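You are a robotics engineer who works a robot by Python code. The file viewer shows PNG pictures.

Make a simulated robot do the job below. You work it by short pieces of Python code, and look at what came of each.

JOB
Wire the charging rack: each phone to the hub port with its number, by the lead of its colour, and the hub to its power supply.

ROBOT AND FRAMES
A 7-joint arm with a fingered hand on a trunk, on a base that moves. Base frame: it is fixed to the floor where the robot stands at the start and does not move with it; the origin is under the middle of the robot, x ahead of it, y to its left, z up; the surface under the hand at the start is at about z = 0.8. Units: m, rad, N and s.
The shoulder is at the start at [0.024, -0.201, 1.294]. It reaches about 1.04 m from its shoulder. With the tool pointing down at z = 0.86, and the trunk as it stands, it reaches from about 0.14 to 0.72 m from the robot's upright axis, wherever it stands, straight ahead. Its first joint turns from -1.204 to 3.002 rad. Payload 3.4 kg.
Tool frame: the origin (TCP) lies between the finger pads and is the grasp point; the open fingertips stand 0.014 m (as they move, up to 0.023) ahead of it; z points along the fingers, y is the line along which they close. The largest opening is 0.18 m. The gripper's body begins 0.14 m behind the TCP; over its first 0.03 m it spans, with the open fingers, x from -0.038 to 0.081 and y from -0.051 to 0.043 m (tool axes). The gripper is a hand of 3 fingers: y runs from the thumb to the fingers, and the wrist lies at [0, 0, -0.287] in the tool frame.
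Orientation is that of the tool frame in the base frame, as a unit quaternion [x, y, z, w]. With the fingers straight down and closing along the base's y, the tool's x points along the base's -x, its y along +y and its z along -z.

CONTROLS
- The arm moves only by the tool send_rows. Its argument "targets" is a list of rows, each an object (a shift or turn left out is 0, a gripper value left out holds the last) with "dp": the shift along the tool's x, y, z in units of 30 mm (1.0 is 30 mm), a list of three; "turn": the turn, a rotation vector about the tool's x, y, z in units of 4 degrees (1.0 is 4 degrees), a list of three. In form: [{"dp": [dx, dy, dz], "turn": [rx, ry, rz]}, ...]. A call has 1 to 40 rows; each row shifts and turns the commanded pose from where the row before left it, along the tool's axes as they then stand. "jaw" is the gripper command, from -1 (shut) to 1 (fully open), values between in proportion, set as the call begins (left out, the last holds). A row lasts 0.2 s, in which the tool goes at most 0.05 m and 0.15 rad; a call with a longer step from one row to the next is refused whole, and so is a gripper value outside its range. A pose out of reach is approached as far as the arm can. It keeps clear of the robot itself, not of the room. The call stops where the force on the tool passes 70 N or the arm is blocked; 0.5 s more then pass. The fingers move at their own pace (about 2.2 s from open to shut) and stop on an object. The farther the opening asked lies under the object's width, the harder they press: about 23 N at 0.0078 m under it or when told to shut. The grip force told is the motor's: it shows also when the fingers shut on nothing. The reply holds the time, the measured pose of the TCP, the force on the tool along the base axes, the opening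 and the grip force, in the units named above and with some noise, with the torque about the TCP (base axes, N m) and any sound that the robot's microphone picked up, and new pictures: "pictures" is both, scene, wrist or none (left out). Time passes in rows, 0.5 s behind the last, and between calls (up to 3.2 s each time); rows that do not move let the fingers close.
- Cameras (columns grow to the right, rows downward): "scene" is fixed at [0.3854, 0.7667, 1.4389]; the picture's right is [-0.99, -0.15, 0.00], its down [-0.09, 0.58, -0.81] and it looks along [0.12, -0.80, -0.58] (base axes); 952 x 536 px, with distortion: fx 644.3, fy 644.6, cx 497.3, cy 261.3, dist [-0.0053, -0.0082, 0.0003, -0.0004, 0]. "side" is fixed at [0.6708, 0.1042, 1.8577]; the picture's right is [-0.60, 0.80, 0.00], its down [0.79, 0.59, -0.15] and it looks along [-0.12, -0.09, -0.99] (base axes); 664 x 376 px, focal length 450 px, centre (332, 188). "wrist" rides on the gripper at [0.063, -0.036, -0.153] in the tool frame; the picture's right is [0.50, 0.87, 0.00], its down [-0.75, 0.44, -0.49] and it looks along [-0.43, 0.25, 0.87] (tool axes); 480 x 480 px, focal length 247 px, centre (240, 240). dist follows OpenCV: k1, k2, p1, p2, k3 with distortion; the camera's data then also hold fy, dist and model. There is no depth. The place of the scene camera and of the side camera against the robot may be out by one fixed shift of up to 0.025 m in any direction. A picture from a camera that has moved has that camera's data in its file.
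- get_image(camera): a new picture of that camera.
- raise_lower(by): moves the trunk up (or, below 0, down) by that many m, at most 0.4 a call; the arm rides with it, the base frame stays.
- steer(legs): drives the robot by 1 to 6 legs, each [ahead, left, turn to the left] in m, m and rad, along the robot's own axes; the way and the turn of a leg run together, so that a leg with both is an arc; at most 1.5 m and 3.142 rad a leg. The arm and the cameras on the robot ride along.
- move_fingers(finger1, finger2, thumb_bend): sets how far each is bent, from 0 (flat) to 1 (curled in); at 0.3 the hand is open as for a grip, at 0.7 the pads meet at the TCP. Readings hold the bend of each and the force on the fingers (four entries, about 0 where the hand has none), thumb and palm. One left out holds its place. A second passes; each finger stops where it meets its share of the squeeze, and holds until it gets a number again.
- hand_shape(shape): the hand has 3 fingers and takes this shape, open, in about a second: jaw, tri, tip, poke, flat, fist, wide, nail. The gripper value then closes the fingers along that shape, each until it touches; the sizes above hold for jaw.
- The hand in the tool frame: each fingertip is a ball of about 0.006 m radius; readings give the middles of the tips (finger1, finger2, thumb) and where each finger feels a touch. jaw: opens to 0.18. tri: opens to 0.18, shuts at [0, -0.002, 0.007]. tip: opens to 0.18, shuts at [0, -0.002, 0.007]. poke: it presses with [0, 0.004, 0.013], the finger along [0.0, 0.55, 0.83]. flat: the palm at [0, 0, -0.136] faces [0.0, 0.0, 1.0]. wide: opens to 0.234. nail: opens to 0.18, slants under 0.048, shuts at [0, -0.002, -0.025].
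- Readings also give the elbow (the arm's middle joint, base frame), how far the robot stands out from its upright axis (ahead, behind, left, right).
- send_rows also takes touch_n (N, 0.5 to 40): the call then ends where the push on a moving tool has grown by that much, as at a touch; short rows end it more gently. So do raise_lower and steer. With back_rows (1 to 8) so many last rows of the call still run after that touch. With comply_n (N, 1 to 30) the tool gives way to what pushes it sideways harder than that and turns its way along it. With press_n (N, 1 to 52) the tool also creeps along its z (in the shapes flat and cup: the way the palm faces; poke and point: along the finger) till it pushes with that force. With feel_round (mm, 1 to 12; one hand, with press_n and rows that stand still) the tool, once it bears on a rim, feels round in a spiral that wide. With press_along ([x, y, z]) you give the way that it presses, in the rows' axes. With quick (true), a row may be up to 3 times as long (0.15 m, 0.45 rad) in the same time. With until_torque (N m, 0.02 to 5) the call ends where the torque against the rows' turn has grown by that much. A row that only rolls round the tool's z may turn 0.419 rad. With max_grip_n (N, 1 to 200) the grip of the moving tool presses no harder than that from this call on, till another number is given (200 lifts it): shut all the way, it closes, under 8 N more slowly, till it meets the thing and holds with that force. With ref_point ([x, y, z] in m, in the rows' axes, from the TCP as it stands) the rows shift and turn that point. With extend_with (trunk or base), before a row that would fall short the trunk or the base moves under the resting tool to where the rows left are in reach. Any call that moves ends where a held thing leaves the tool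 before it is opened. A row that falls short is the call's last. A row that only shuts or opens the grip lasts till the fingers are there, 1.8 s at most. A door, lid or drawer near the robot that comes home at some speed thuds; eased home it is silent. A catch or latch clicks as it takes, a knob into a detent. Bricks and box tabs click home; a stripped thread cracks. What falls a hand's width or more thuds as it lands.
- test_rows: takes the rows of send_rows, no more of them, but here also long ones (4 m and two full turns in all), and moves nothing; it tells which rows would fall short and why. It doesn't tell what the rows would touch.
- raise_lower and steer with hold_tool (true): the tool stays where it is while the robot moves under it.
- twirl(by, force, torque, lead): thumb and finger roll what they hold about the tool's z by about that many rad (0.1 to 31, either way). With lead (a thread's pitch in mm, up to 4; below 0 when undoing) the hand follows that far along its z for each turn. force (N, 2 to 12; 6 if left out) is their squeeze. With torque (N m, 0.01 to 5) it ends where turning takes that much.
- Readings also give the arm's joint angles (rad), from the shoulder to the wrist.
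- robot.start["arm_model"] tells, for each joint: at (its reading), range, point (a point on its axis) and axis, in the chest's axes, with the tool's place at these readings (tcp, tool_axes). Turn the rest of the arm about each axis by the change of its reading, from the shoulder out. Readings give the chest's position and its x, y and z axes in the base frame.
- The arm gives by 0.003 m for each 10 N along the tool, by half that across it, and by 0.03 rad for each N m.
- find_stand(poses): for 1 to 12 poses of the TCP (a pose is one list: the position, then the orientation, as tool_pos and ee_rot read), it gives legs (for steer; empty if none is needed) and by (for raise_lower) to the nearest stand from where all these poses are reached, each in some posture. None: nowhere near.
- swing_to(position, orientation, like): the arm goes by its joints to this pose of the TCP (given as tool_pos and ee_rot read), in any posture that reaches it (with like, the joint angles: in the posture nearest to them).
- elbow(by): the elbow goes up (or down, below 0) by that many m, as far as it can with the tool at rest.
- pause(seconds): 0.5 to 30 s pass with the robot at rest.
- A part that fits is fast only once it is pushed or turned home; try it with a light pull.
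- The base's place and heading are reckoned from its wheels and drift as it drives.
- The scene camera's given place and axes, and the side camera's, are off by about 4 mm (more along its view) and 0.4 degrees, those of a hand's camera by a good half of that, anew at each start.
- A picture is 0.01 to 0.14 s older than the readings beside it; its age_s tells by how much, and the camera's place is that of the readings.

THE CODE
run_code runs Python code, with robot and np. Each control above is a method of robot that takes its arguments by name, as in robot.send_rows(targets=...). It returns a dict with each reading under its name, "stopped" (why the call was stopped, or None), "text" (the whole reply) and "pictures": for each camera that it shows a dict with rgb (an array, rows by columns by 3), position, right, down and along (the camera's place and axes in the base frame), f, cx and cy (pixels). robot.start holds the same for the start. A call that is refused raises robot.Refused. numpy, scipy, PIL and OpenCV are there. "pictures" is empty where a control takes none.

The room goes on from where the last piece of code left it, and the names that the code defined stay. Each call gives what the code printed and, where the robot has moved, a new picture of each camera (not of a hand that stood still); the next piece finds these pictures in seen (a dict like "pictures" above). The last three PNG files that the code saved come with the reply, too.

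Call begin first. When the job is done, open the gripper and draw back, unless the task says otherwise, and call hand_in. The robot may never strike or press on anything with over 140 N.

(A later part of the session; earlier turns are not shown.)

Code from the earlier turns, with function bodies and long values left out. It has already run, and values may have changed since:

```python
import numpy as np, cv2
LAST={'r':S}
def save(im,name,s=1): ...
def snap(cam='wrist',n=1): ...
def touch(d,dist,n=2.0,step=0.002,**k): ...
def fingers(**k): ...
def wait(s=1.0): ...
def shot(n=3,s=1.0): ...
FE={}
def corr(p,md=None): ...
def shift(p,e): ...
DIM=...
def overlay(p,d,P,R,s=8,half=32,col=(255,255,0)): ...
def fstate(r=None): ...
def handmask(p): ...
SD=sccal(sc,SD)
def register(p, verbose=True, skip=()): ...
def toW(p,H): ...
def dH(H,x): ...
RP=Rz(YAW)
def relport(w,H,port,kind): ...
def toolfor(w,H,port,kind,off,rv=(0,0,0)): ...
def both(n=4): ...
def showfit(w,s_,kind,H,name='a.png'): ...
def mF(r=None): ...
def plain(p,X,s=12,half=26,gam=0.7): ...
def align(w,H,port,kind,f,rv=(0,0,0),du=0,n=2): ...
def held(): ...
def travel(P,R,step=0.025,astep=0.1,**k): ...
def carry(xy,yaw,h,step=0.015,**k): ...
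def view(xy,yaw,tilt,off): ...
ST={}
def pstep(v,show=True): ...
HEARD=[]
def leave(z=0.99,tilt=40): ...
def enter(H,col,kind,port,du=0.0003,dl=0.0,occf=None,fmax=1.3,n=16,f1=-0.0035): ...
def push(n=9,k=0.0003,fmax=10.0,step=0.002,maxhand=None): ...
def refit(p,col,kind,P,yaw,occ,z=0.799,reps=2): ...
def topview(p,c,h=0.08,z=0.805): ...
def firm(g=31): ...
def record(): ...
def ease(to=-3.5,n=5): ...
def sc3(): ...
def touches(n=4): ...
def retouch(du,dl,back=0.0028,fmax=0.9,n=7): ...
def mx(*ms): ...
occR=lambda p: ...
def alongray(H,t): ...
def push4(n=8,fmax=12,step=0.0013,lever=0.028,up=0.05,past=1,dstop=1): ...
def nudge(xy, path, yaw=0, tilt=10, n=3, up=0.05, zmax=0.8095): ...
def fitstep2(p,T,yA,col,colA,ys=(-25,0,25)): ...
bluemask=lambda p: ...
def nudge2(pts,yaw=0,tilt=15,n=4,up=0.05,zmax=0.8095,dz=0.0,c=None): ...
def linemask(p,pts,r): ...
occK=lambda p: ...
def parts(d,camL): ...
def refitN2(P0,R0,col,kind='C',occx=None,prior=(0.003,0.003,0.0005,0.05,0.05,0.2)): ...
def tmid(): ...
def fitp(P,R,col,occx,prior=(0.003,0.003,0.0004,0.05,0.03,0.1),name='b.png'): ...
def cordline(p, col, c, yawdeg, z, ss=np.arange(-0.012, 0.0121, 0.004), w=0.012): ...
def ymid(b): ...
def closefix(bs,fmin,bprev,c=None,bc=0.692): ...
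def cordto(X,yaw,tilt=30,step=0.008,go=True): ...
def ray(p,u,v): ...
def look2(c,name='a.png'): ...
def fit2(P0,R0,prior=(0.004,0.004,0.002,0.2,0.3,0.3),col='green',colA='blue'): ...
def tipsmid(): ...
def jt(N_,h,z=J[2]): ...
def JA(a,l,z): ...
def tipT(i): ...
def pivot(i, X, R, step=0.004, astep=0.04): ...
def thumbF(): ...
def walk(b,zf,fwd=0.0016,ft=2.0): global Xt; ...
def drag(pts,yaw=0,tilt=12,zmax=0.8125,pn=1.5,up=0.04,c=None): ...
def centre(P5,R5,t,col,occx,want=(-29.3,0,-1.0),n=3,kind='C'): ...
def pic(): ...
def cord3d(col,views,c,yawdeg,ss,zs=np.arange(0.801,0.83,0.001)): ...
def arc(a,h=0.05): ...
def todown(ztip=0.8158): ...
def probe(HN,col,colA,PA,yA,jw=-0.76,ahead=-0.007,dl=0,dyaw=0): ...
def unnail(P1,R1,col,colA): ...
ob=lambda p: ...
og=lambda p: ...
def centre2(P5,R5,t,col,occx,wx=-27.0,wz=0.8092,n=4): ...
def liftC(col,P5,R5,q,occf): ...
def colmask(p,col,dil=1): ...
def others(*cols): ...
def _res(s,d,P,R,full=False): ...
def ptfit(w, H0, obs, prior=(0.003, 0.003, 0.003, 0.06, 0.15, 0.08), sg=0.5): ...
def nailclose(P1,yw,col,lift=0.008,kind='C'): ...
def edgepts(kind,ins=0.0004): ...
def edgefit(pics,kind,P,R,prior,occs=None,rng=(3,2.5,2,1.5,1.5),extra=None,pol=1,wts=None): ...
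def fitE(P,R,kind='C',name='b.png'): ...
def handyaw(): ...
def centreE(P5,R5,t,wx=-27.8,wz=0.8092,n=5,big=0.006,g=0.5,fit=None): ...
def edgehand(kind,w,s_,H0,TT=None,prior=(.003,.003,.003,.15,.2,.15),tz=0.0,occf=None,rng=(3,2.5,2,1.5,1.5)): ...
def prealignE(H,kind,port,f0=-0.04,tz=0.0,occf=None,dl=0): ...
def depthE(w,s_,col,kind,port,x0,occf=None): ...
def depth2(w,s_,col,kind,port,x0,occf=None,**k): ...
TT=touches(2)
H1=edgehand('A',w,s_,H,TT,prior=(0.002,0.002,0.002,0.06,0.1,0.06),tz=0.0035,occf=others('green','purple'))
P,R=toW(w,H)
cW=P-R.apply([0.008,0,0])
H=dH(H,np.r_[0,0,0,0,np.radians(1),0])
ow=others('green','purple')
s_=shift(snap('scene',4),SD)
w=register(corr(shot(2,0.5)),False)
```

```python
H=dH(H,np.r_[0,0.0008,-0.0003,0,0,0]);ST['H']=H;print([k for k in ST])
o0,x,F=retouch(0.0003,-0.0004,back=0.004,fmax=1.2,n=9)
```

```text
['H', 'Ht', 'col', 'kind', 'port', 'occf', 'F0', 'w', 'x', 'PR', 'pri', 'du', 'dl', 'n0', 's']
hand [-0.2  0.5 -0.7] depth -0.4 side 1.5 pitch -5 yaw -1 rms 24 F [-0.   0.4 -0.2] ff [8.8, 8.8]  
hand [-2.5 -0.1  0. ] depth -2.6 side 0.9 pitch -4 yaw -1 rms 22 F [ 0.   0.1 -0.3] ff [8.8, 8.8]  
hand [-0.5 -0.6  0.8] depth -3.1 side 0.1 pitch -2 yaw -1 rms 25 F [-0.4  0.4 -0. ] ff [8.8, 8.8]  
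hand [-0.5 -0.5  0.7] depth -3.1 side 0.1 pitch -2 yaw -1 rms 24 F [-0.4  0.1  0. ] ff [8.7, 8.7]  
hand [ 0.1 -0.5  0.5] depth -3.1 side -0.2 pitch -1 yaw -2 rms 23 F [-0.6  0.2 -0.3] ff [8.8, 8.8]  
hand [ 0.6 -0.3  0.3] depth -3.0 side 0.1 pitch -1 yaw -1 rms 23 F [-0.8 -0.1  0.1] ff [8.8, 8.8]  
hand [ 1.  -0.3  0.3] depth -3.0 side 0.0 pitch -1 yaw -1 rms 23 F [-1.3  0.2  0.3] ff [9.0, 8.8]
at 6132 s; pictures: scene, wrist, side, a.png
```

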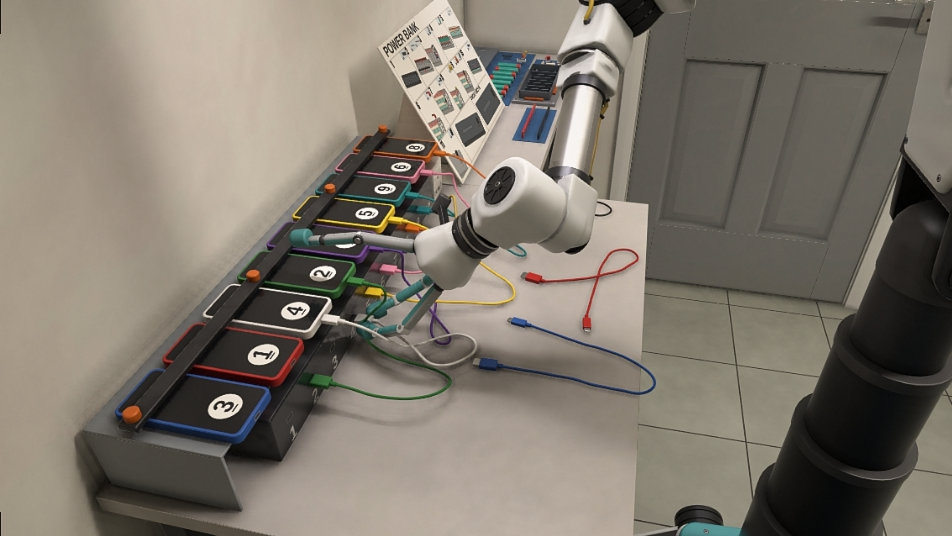

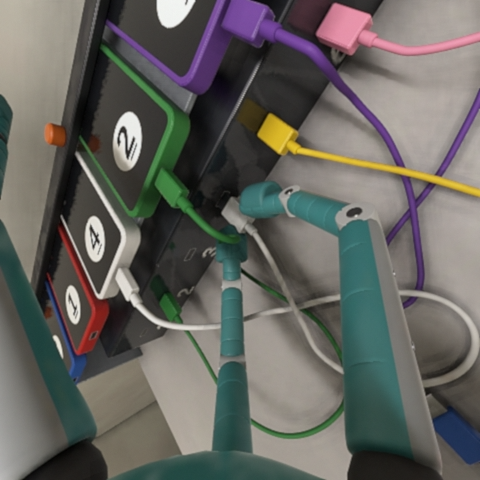

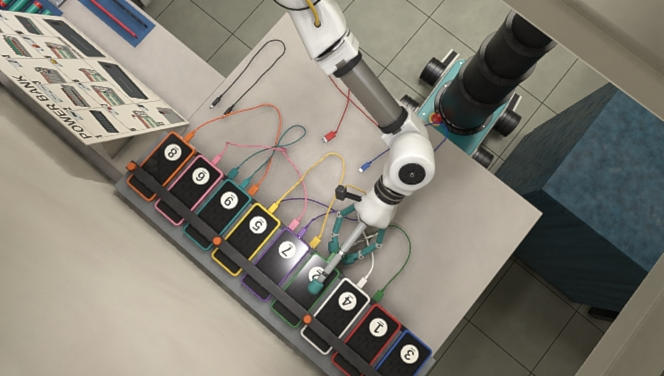

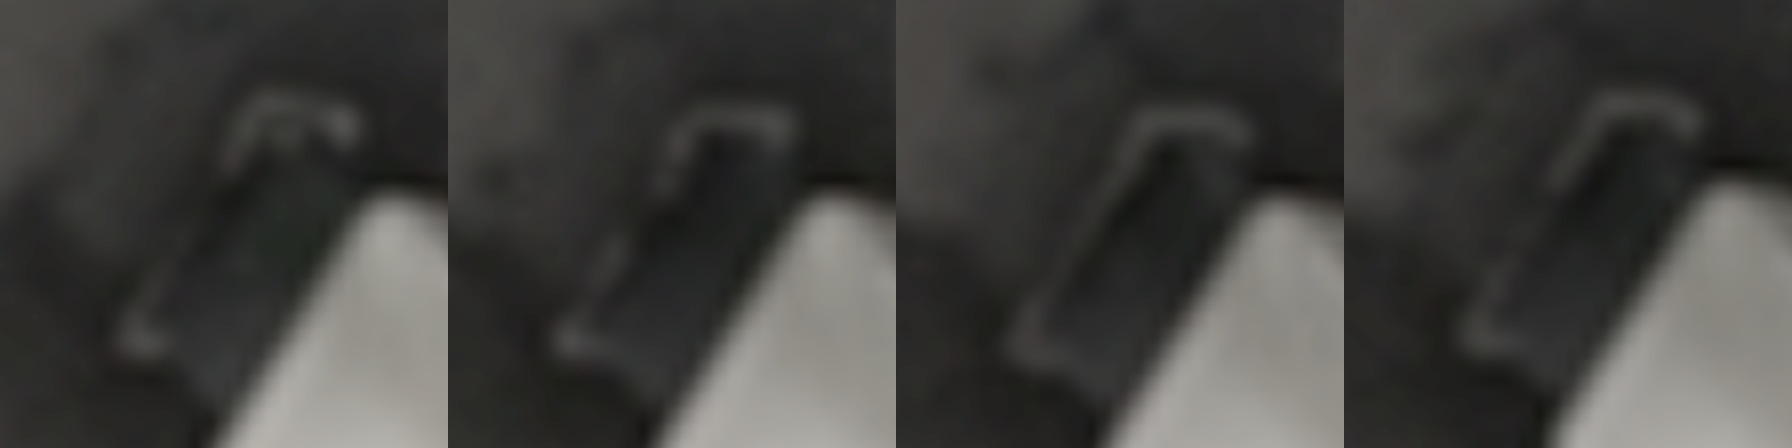

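```python
o0,x,F=push(n=5,k=0.0003,fmax=5,step=0.0017)
s_=shift(snap('scene',4),SD);xe,PR=depthE(ST['w'],s_,'white','A','h4',np.array([0.001,0,0,0,0]),ow)
save(np.hstack([overlay(ST['w'],DIM['A'],*PR,12,24),plain(ST['w'],FE['h4']-RP.apply([0.006,0,0]),16,18)]),'b.png')
```

```text
hand [ 2.3 -0.9  0.5] depth -3.2 side -0.3 pitch 0 yaw -0 rms 21 F [-2.9  0.1  0.1] ff [9.0, 9.2]  
hand [3.4 0.3 0.7] depth -3.0 side 0.3 pitch 1 yaw -1 rms 25 F [-3.4 -0.1  0.6] ff [9.2, 9.0]  
hand [ 4.3 -0.2  2. ] depth -0.7 side 0.2 pitch -1 yaw -2 rms 26 F [-4.8 -0.3  0.8] ff [9.4, 9.3]  
hand [ 5.4 -0.3  1.5] depth -1.0 side 0.2 pitch -1 yaw -1 rms 24 F [-6.4 -0.2  0.9] ff [9.3, 9.3]  
depth 2.3 side -0.1 pitch 0.8 yaw 1.0
at 6137 s; pictures: scene, wrist, side, a.png, b.png
```

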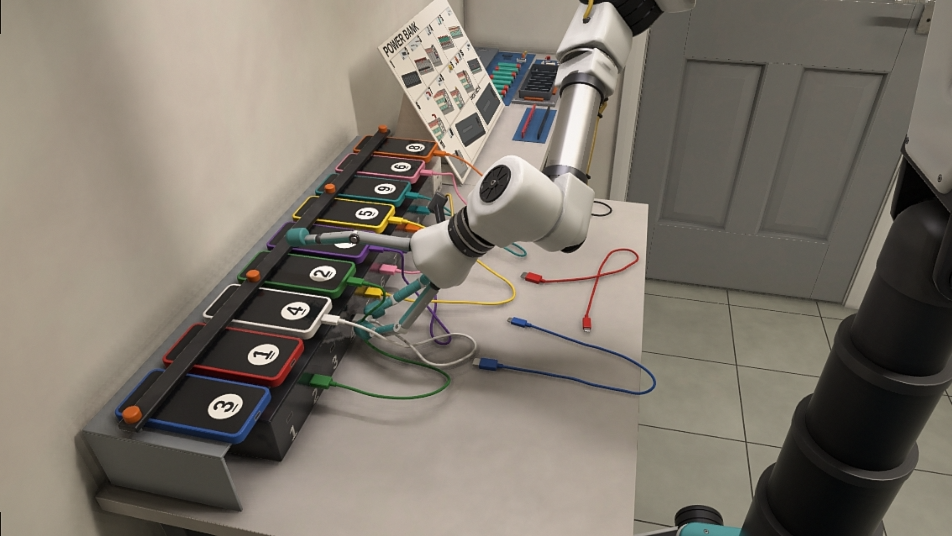

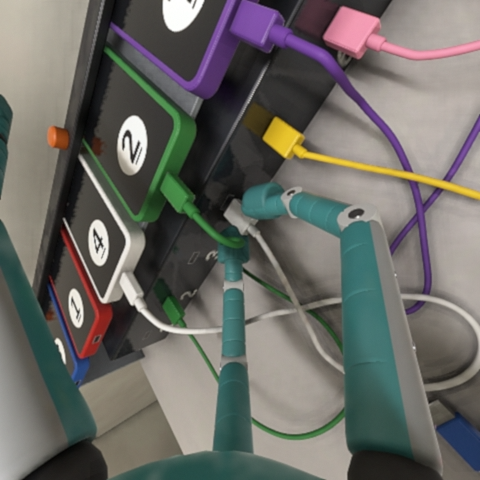

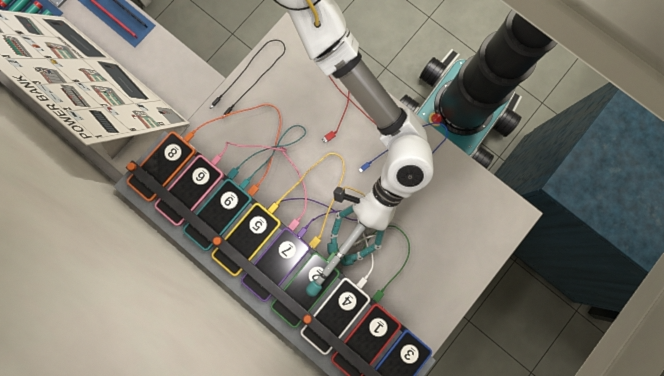

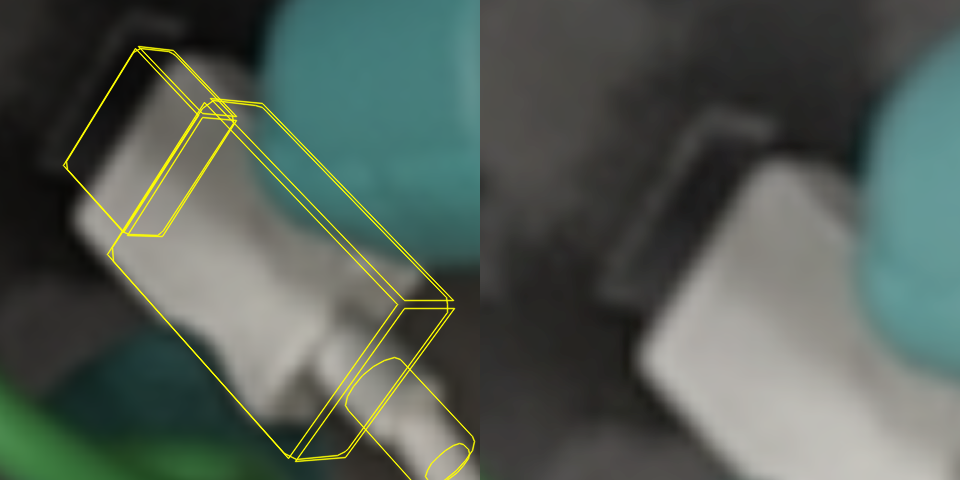

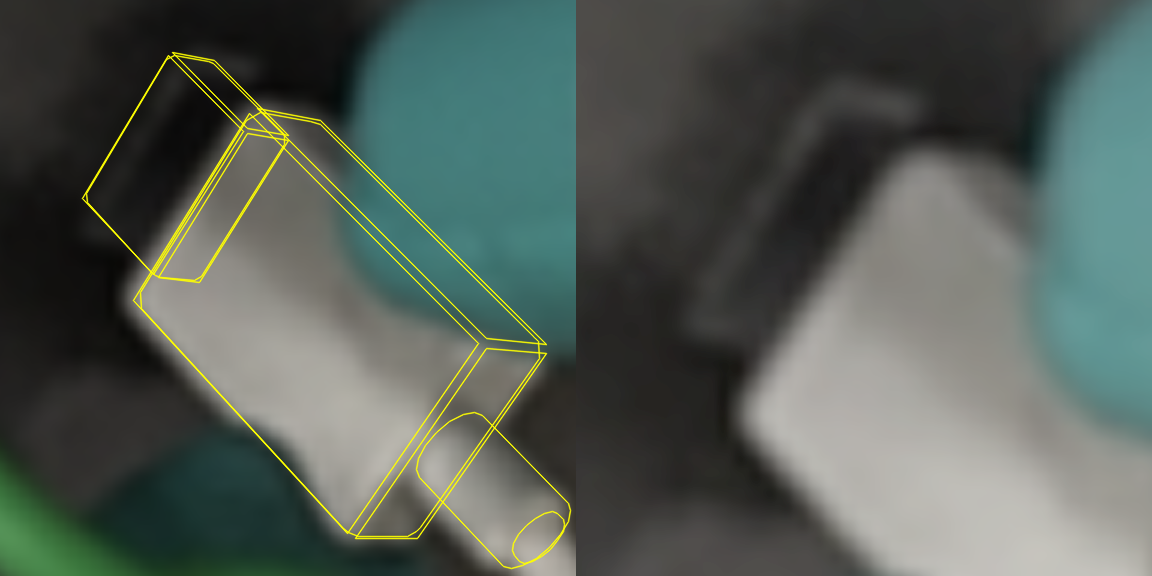

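```python
firm()
o0,x,F=push(n=7,k=0.00025,fmax=12.5,step=0.002,maxhand=0.0165)
if len(HEARD)>ST['n0'] and F[0]>-10: o0,x,F=pstep([0.0016,0,0.0003])
s_=shift(snap('scene',4),SD);xe,PR=depthE(ST['w'],s_,'white','A','h4',np.array([0.004,0,0,0,0]),ow);print(HEARD[ST['n0']:])
save(np.hstack([overlay(ST['w'],DIM['A'],*PR,12,24),plain(ST['w'],FE['h4']-RP.apply([0.006,0,0]),16,18)]),'b.png')
```

```text
tips [[12.5, 1.6, 3.9], [-11.6, 2.4, 4.5], [0.5, -137.7, -15.4]] f 10.0 9.9 0.0 g 10.4 w 0.1268 F [-5.47, -0.05, 1.17] z 0.851
hand [ 6.5 -0.2  1.5] depth 0.9 side -0.1 pitch -1 yaw -3 rms 23 F [-8.6 -0.2  1.3] ff [10.3, 10.2]  
hand [ 8.5 -0.5  2.8] depth 1.0 side 0.2 pitch 1 yaw -2 rms 26 F [-9.5 -0.4  1.3] ff [10.4, 10.7]  
hand [11.2 -0.8  1.8] depth 3.6 side -0.1 pitch 1 yaw -0 rms 21 F [-7.9  0.3  0. ] ff [10.0, 10.7]  
   HEARD snap at 6144.6
hand [12.8 -0.4  2.4] depth 5.4 side 0.5 pitch 2 yaw -1 rms 25 F [-8.9 -0.3  1.2] ff [10.4, 10.8] {'heard': 'snap'} 
hand [13.6 -0.7  2.9] depth 5.6 side 0.2 pitch 1 yaw -2 rms 26 F [-10.5  -0.    1. ] ff [10.5, 11.1]  
depth 7.8 side -0.1 pitch 6.7 yaw 1.9
[(6144.6, 'snap')]
at 6146 s; pictures: scene, wrist, side, a.png, b.png
```

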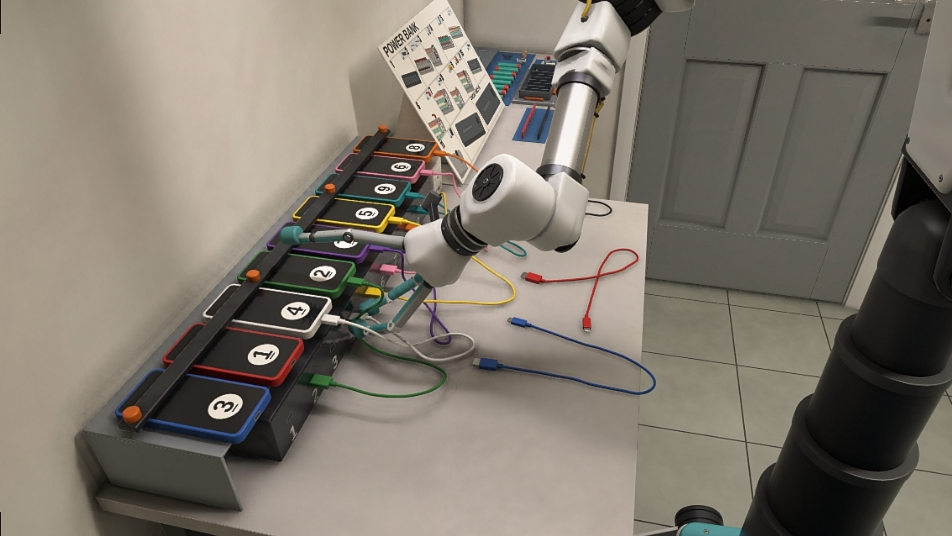

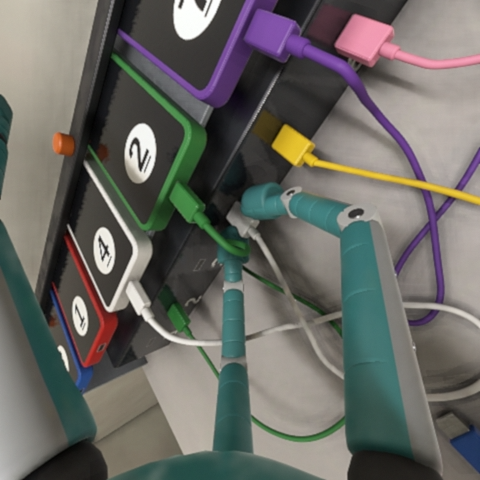

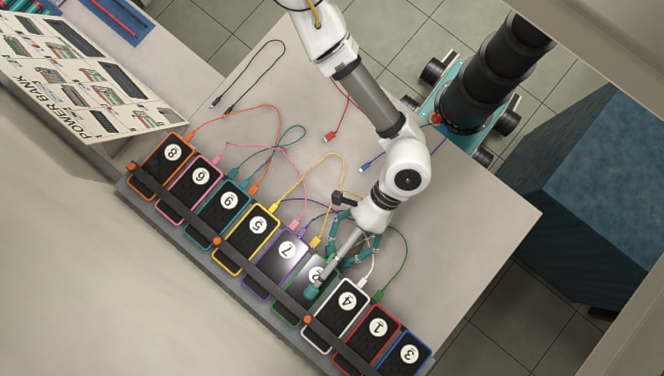

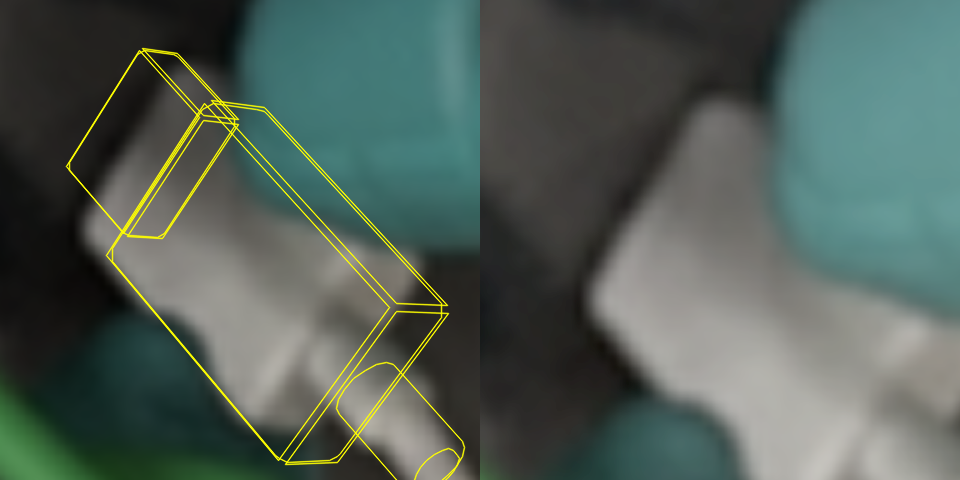

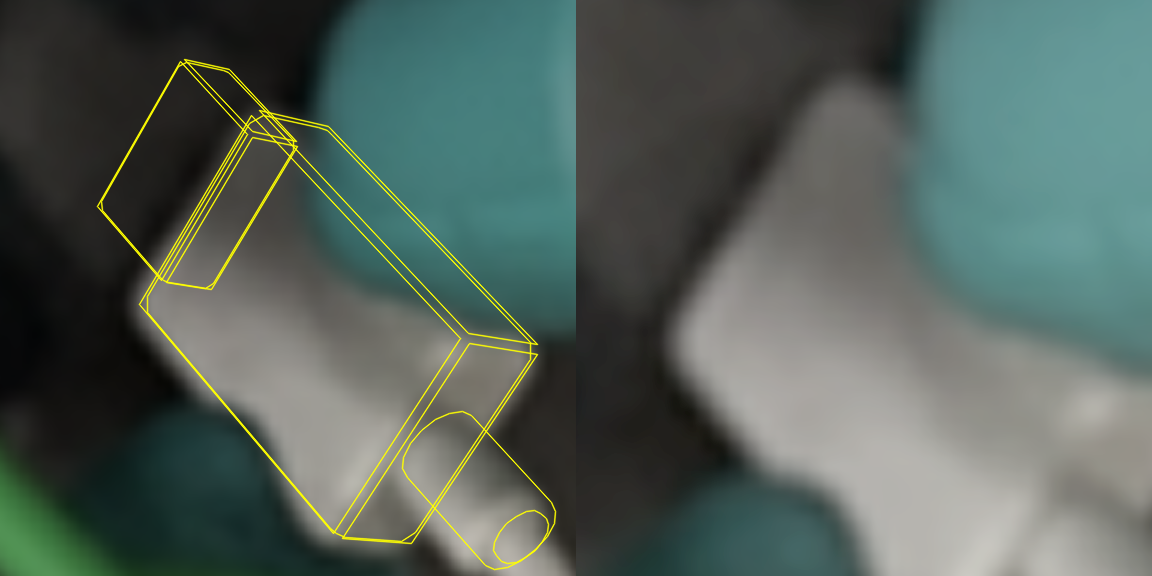

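```python
o0,x,F=pstep([0.0013,0,0])
ease();fingers(finger1=0.645,finger2=0.645);fingers(finger1=0.645,finger2=0.645);fstate()
ims=[];cH=FE['h4']+RP.apply([-0.04,0.02,0.02])
for v in ([-0.008,0,0.011],[-0.02,-0.004,0.008],[-0.02,-0.012,0.008]):
    v=RP.apply(v);r=touch(v,np.linalg.norm(v),n=3,step=0.003);print(r['stopped'],r['force'],r['finger forces'][:2]);ims.append(plain(shift(snap('scene',2),SD),cH,5,60))
save(np.hstack(ims),'b.png')
ST['x']=np.array([0.0075,0,0,0,0]);ST['occf']=ow;record()
```

```text
hand [14.5 -0.   3.1] depth 5.6 side 0.1 pitch 2 yaw -3 rms 27 F [-10.8  -0.5   0.7] ff [10.9, 10.6]  
  F [-8.1  0.1  0.3] [10.5, 10.7]
  F [-5.9  0.6 -0.1] [9.7, 10.3]
  F [-5.   0.9 -0.1] [9.4, 10.0]
  F [-2.2  0.4 -0.6] [9.2, 9.5]
tips [[18.1, 10.5, 7.8], [-17.5, 10.2, 7.2], [0.5, -137.7, -15.4]] f 0.1 0.1 0.0 g 0.1 w 0.1356 F [0.3, -0.24, 0.16] z 0.8509
None [0.0, 0.2, 0.2] [0.0, 0.0]
None [-0.8, -0.1, -0.3] [0.0, 0.0]
None [-0.7, -0.6, 0.3] [0.0, 0.0]
balls [-67.3 -14.8  29.2] depth 7.5 side 0.1 pitch 3 yaw 1 F [-0.6  0.  -0.3] [0.0, 0.0]
['h2', 'porange', 'h8', 'pteal', 'h9', 'ppurple', 'h7', 'h6', 'ppink', 'pgreen', 'pyellow', 'h5', 'pwhite', 'h4'] {'pteal': 6.2, 'h9': 9.3, 'ppurple': np.float64(6.2), 'h7': np.float64(9.2), 'h6': 8.2, 'ppink': 5.4, 'pgreen': 4.9, 'pyellow': 5.1, 'h5': 8.3, 'pwhite': 6.3, 'h4': 7.5}
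at 6161 s; pictures: scene, wrist, side, b.png, a.png
```

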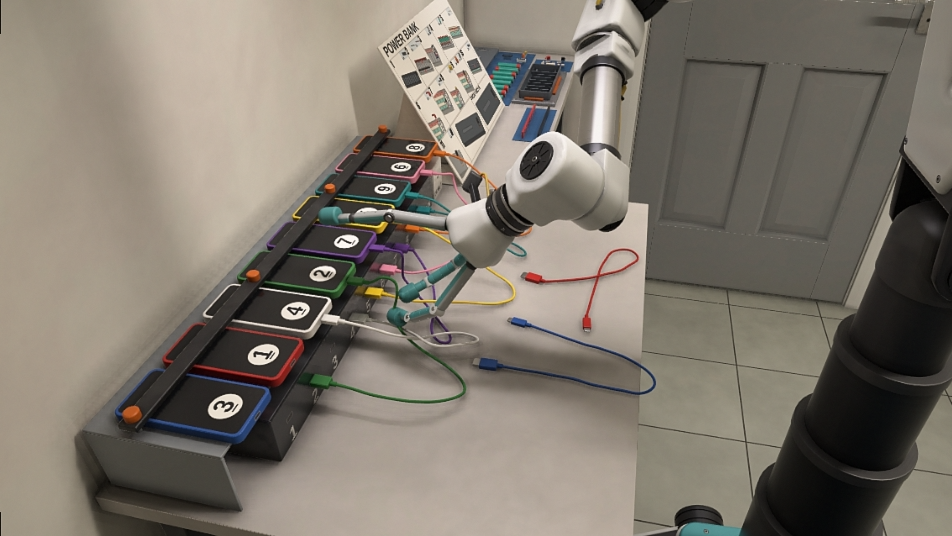

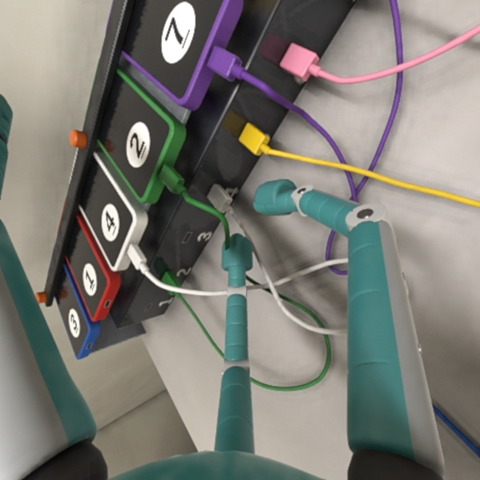

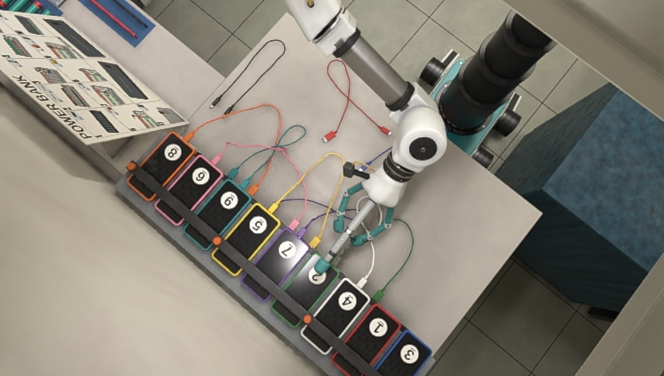

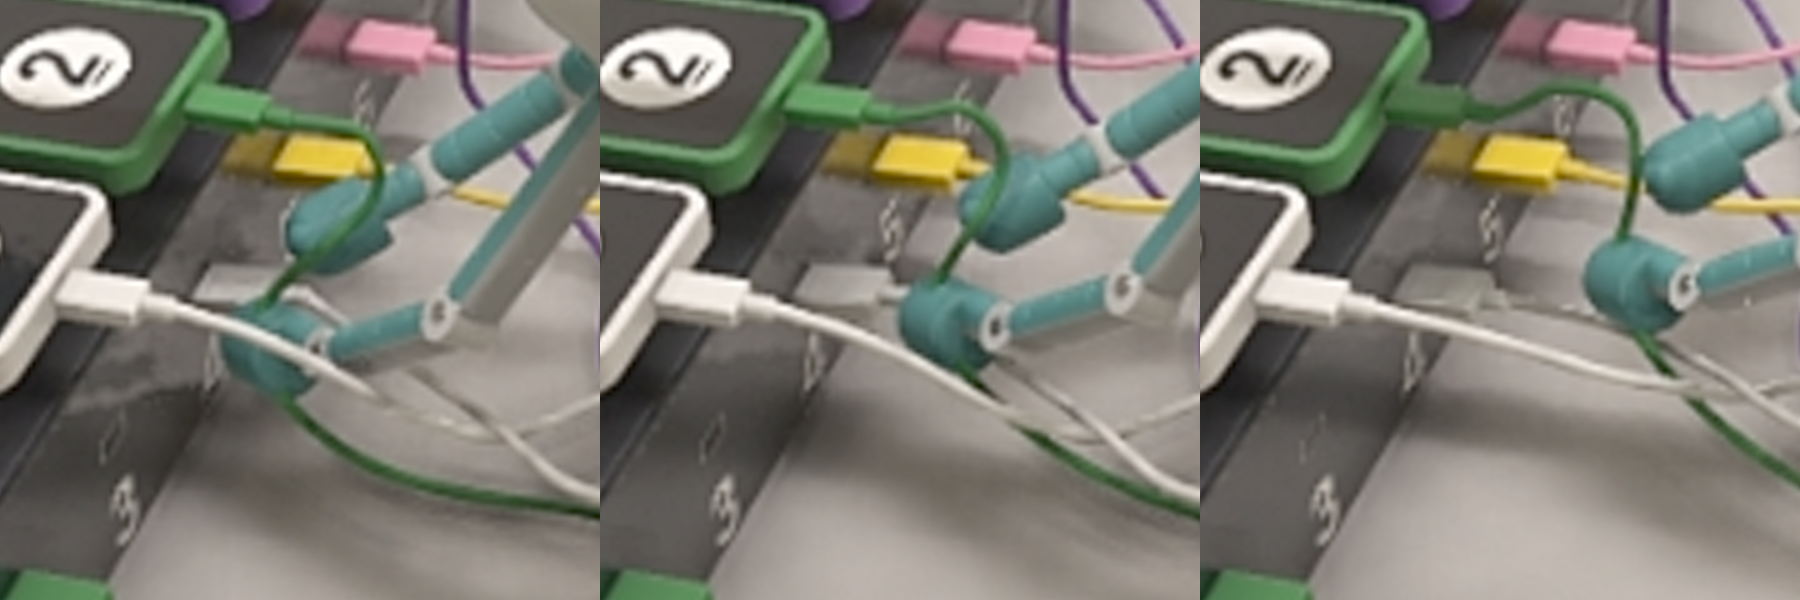

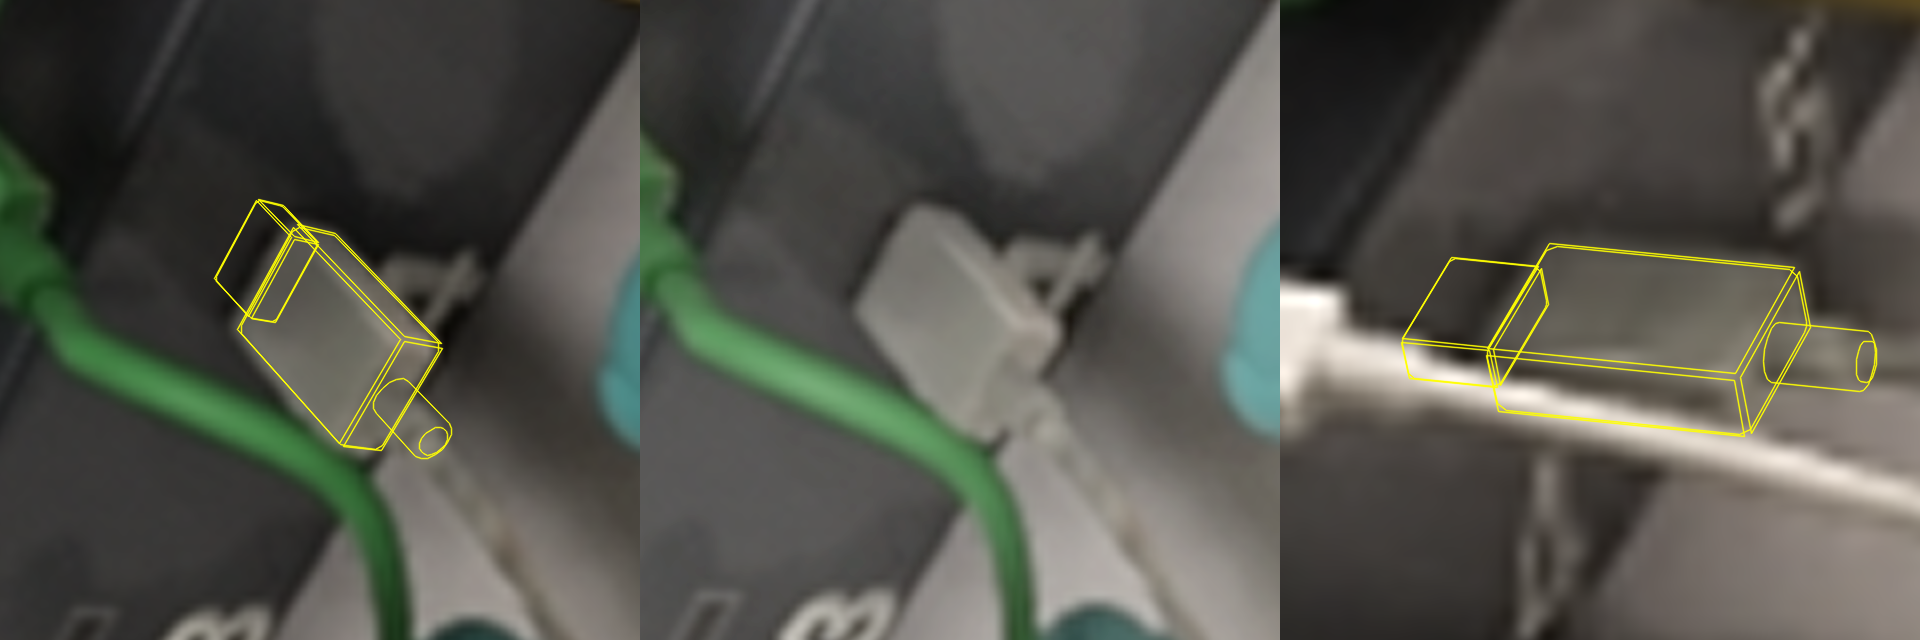

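```python
ims=[];cH=FE['h4']+RP.apply([-0.07,0.0,0.035])
for v in ([-0.015,-0.008,0.004],[-0.012,-0.008,0.003],[-0.010,-0.006,0.002]):
    v=RP.apply(v);r=touch(v,np.linalg.norm(v),n=1.5,step=0.002);print(r['stopped'] and r['stopped'][:30],mF(wait(0.5)).round(1),r['finger forces'][:2]);ims.append(plain(shift(snap('scene',2),SD),cH,5,60))
save(np.hstack(ims),'b.png')
```

```text
None [0.1 0.5 0.1] [0.1, 0.0]
None [0.5 0.3 0.5] [0.1, 0.0]
None [ 0.1 -0.1  0.1] [0.0, 0.1]
at 6168 s; pictures: scene, wrist, side, b.png
```

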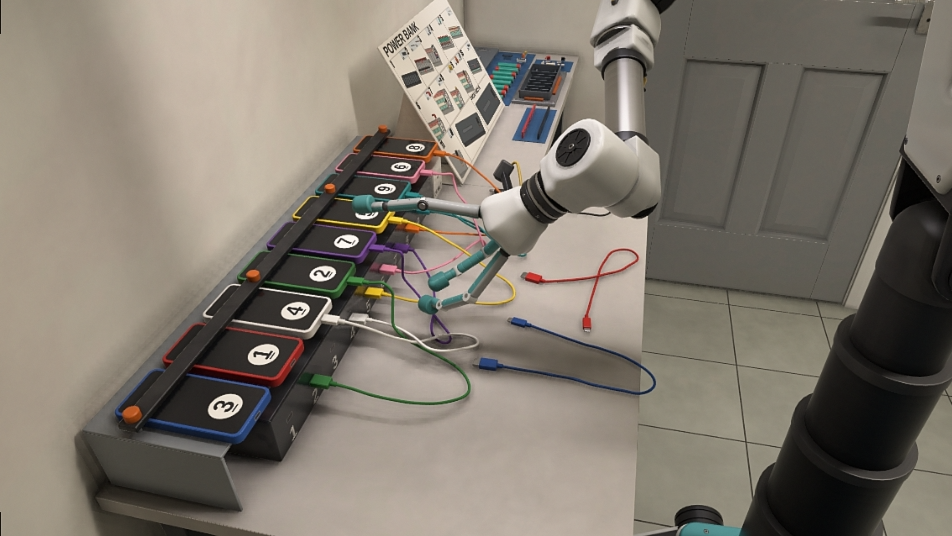

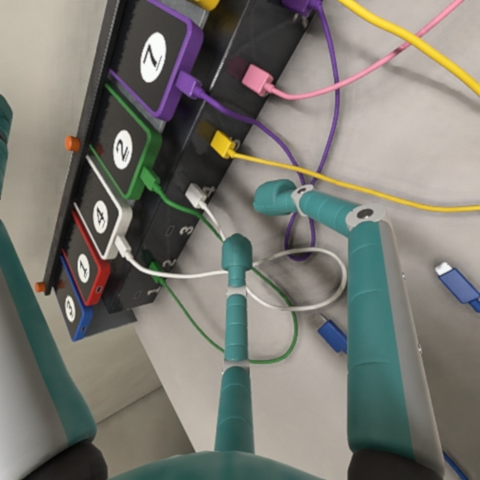

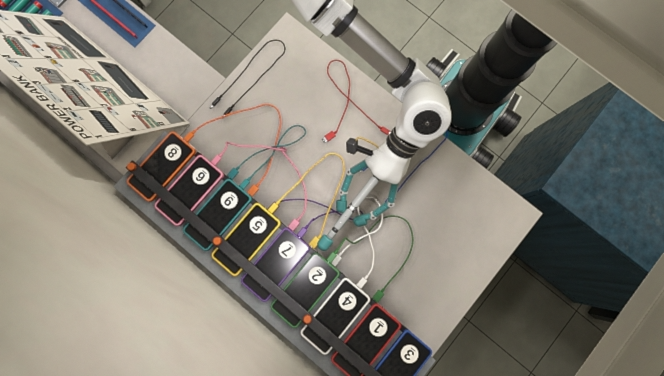

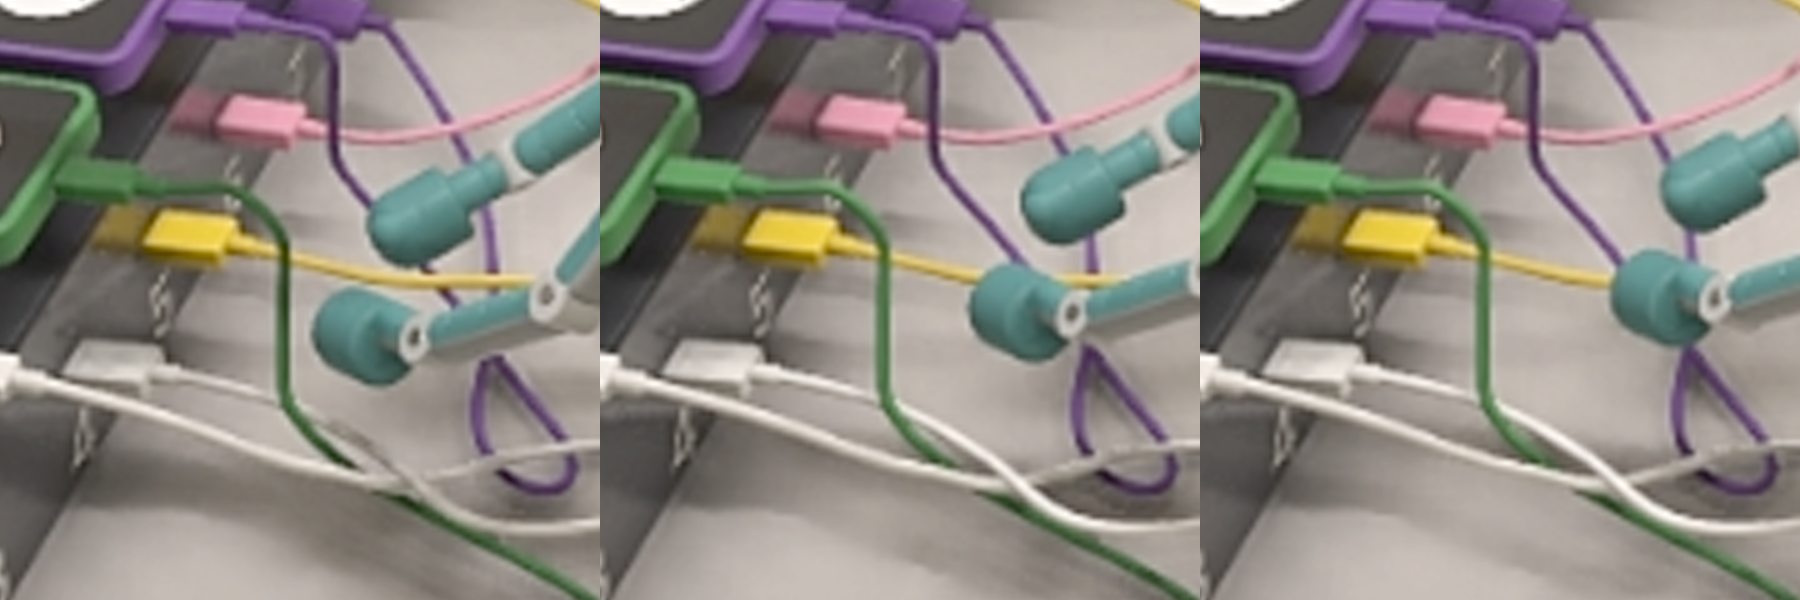

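```python
leave()
p=view([0.465,-0.01],-10,45,(-0.06,0.03,0.075))
save(np.hstack([topview(p,[0.46,-0.02],0.2,0.803),topview(shift(snap('scene',4),SD),[0.42,-0.02],0.36,0.802)]),'a.png')
```

```text
at 6179 s; pictures: scene, wrist, side, a.png
```

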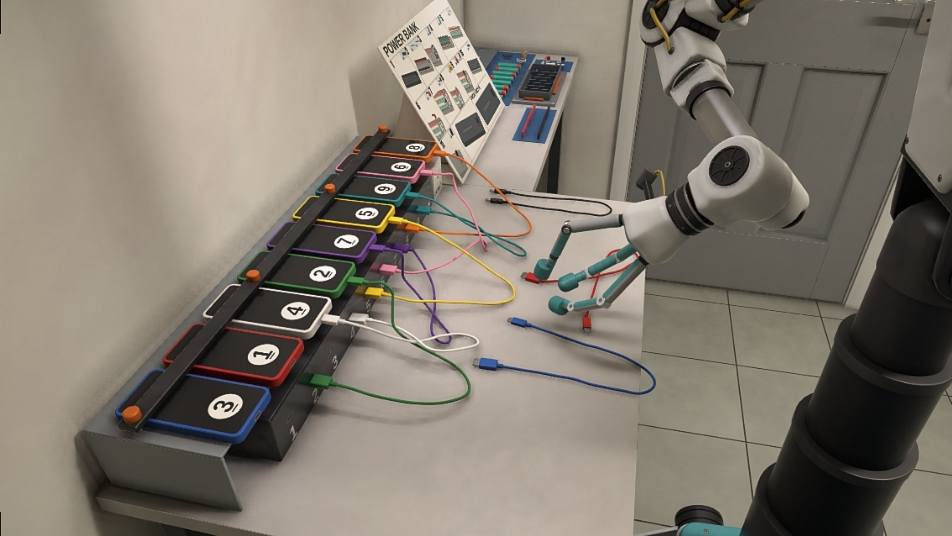

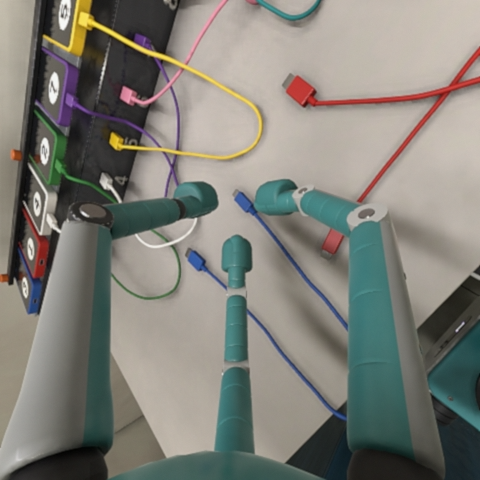

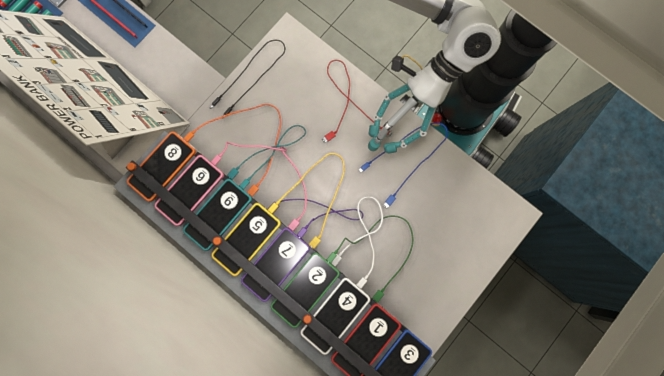

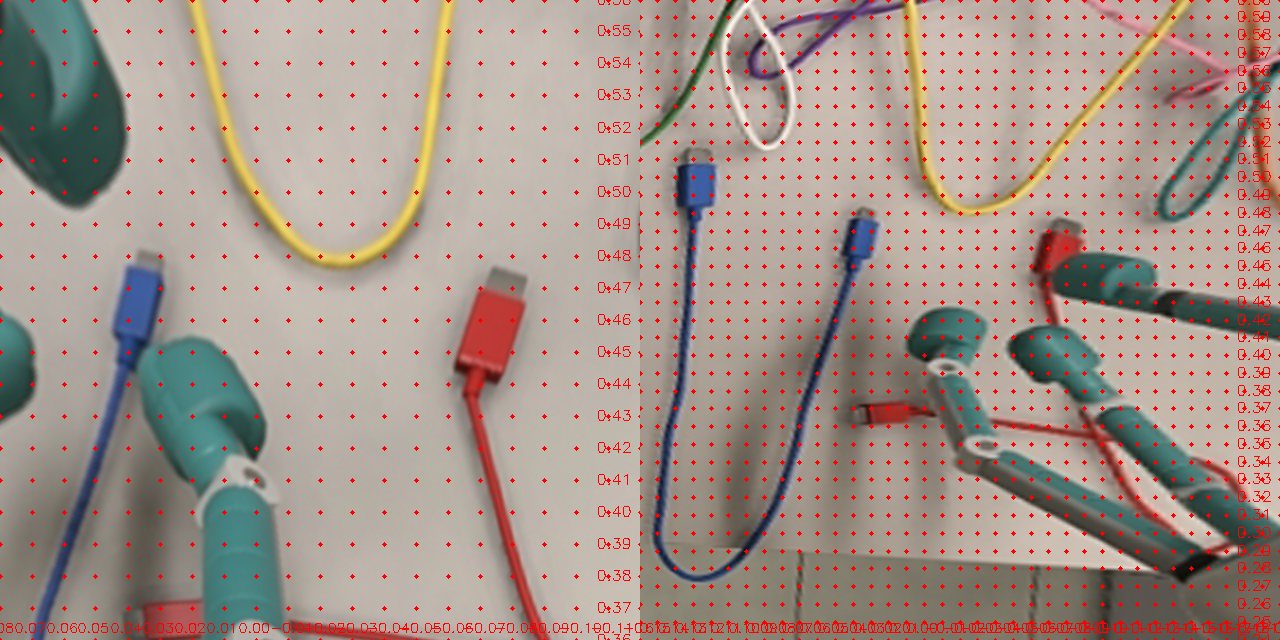

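```python
PC,yC=refit(p,'blue','C',np.array([0.476,0.035,0.802]),np.radians(-15),handmask(p),reps=3)
p2=view([0.495,0.127],0,45,(-0.06,0.05,0.06))
PA,yA=refit(p2,'blue','A',np.array([0.506,0.127,0.803]),np.radians(-3),handmask(p2),reps=3)
s_=shift(snap('scene',4),SD)
save(np.hstack([topview(p2,[0.51,0.12],0.12,0.803),topview(s_,[0.51,0.12],0.12,0.803),topview(p2,[0.51,0.12],0.12,0.815)]),'a.png')
```

```text
refit blue C [0.4746 0.0345] -13.5 rms 6.5
refit blue A [0.5065 0.1299] -2.2 rms 6.4
at 6183 s; pictures: scene, wrist, side, a.png
```

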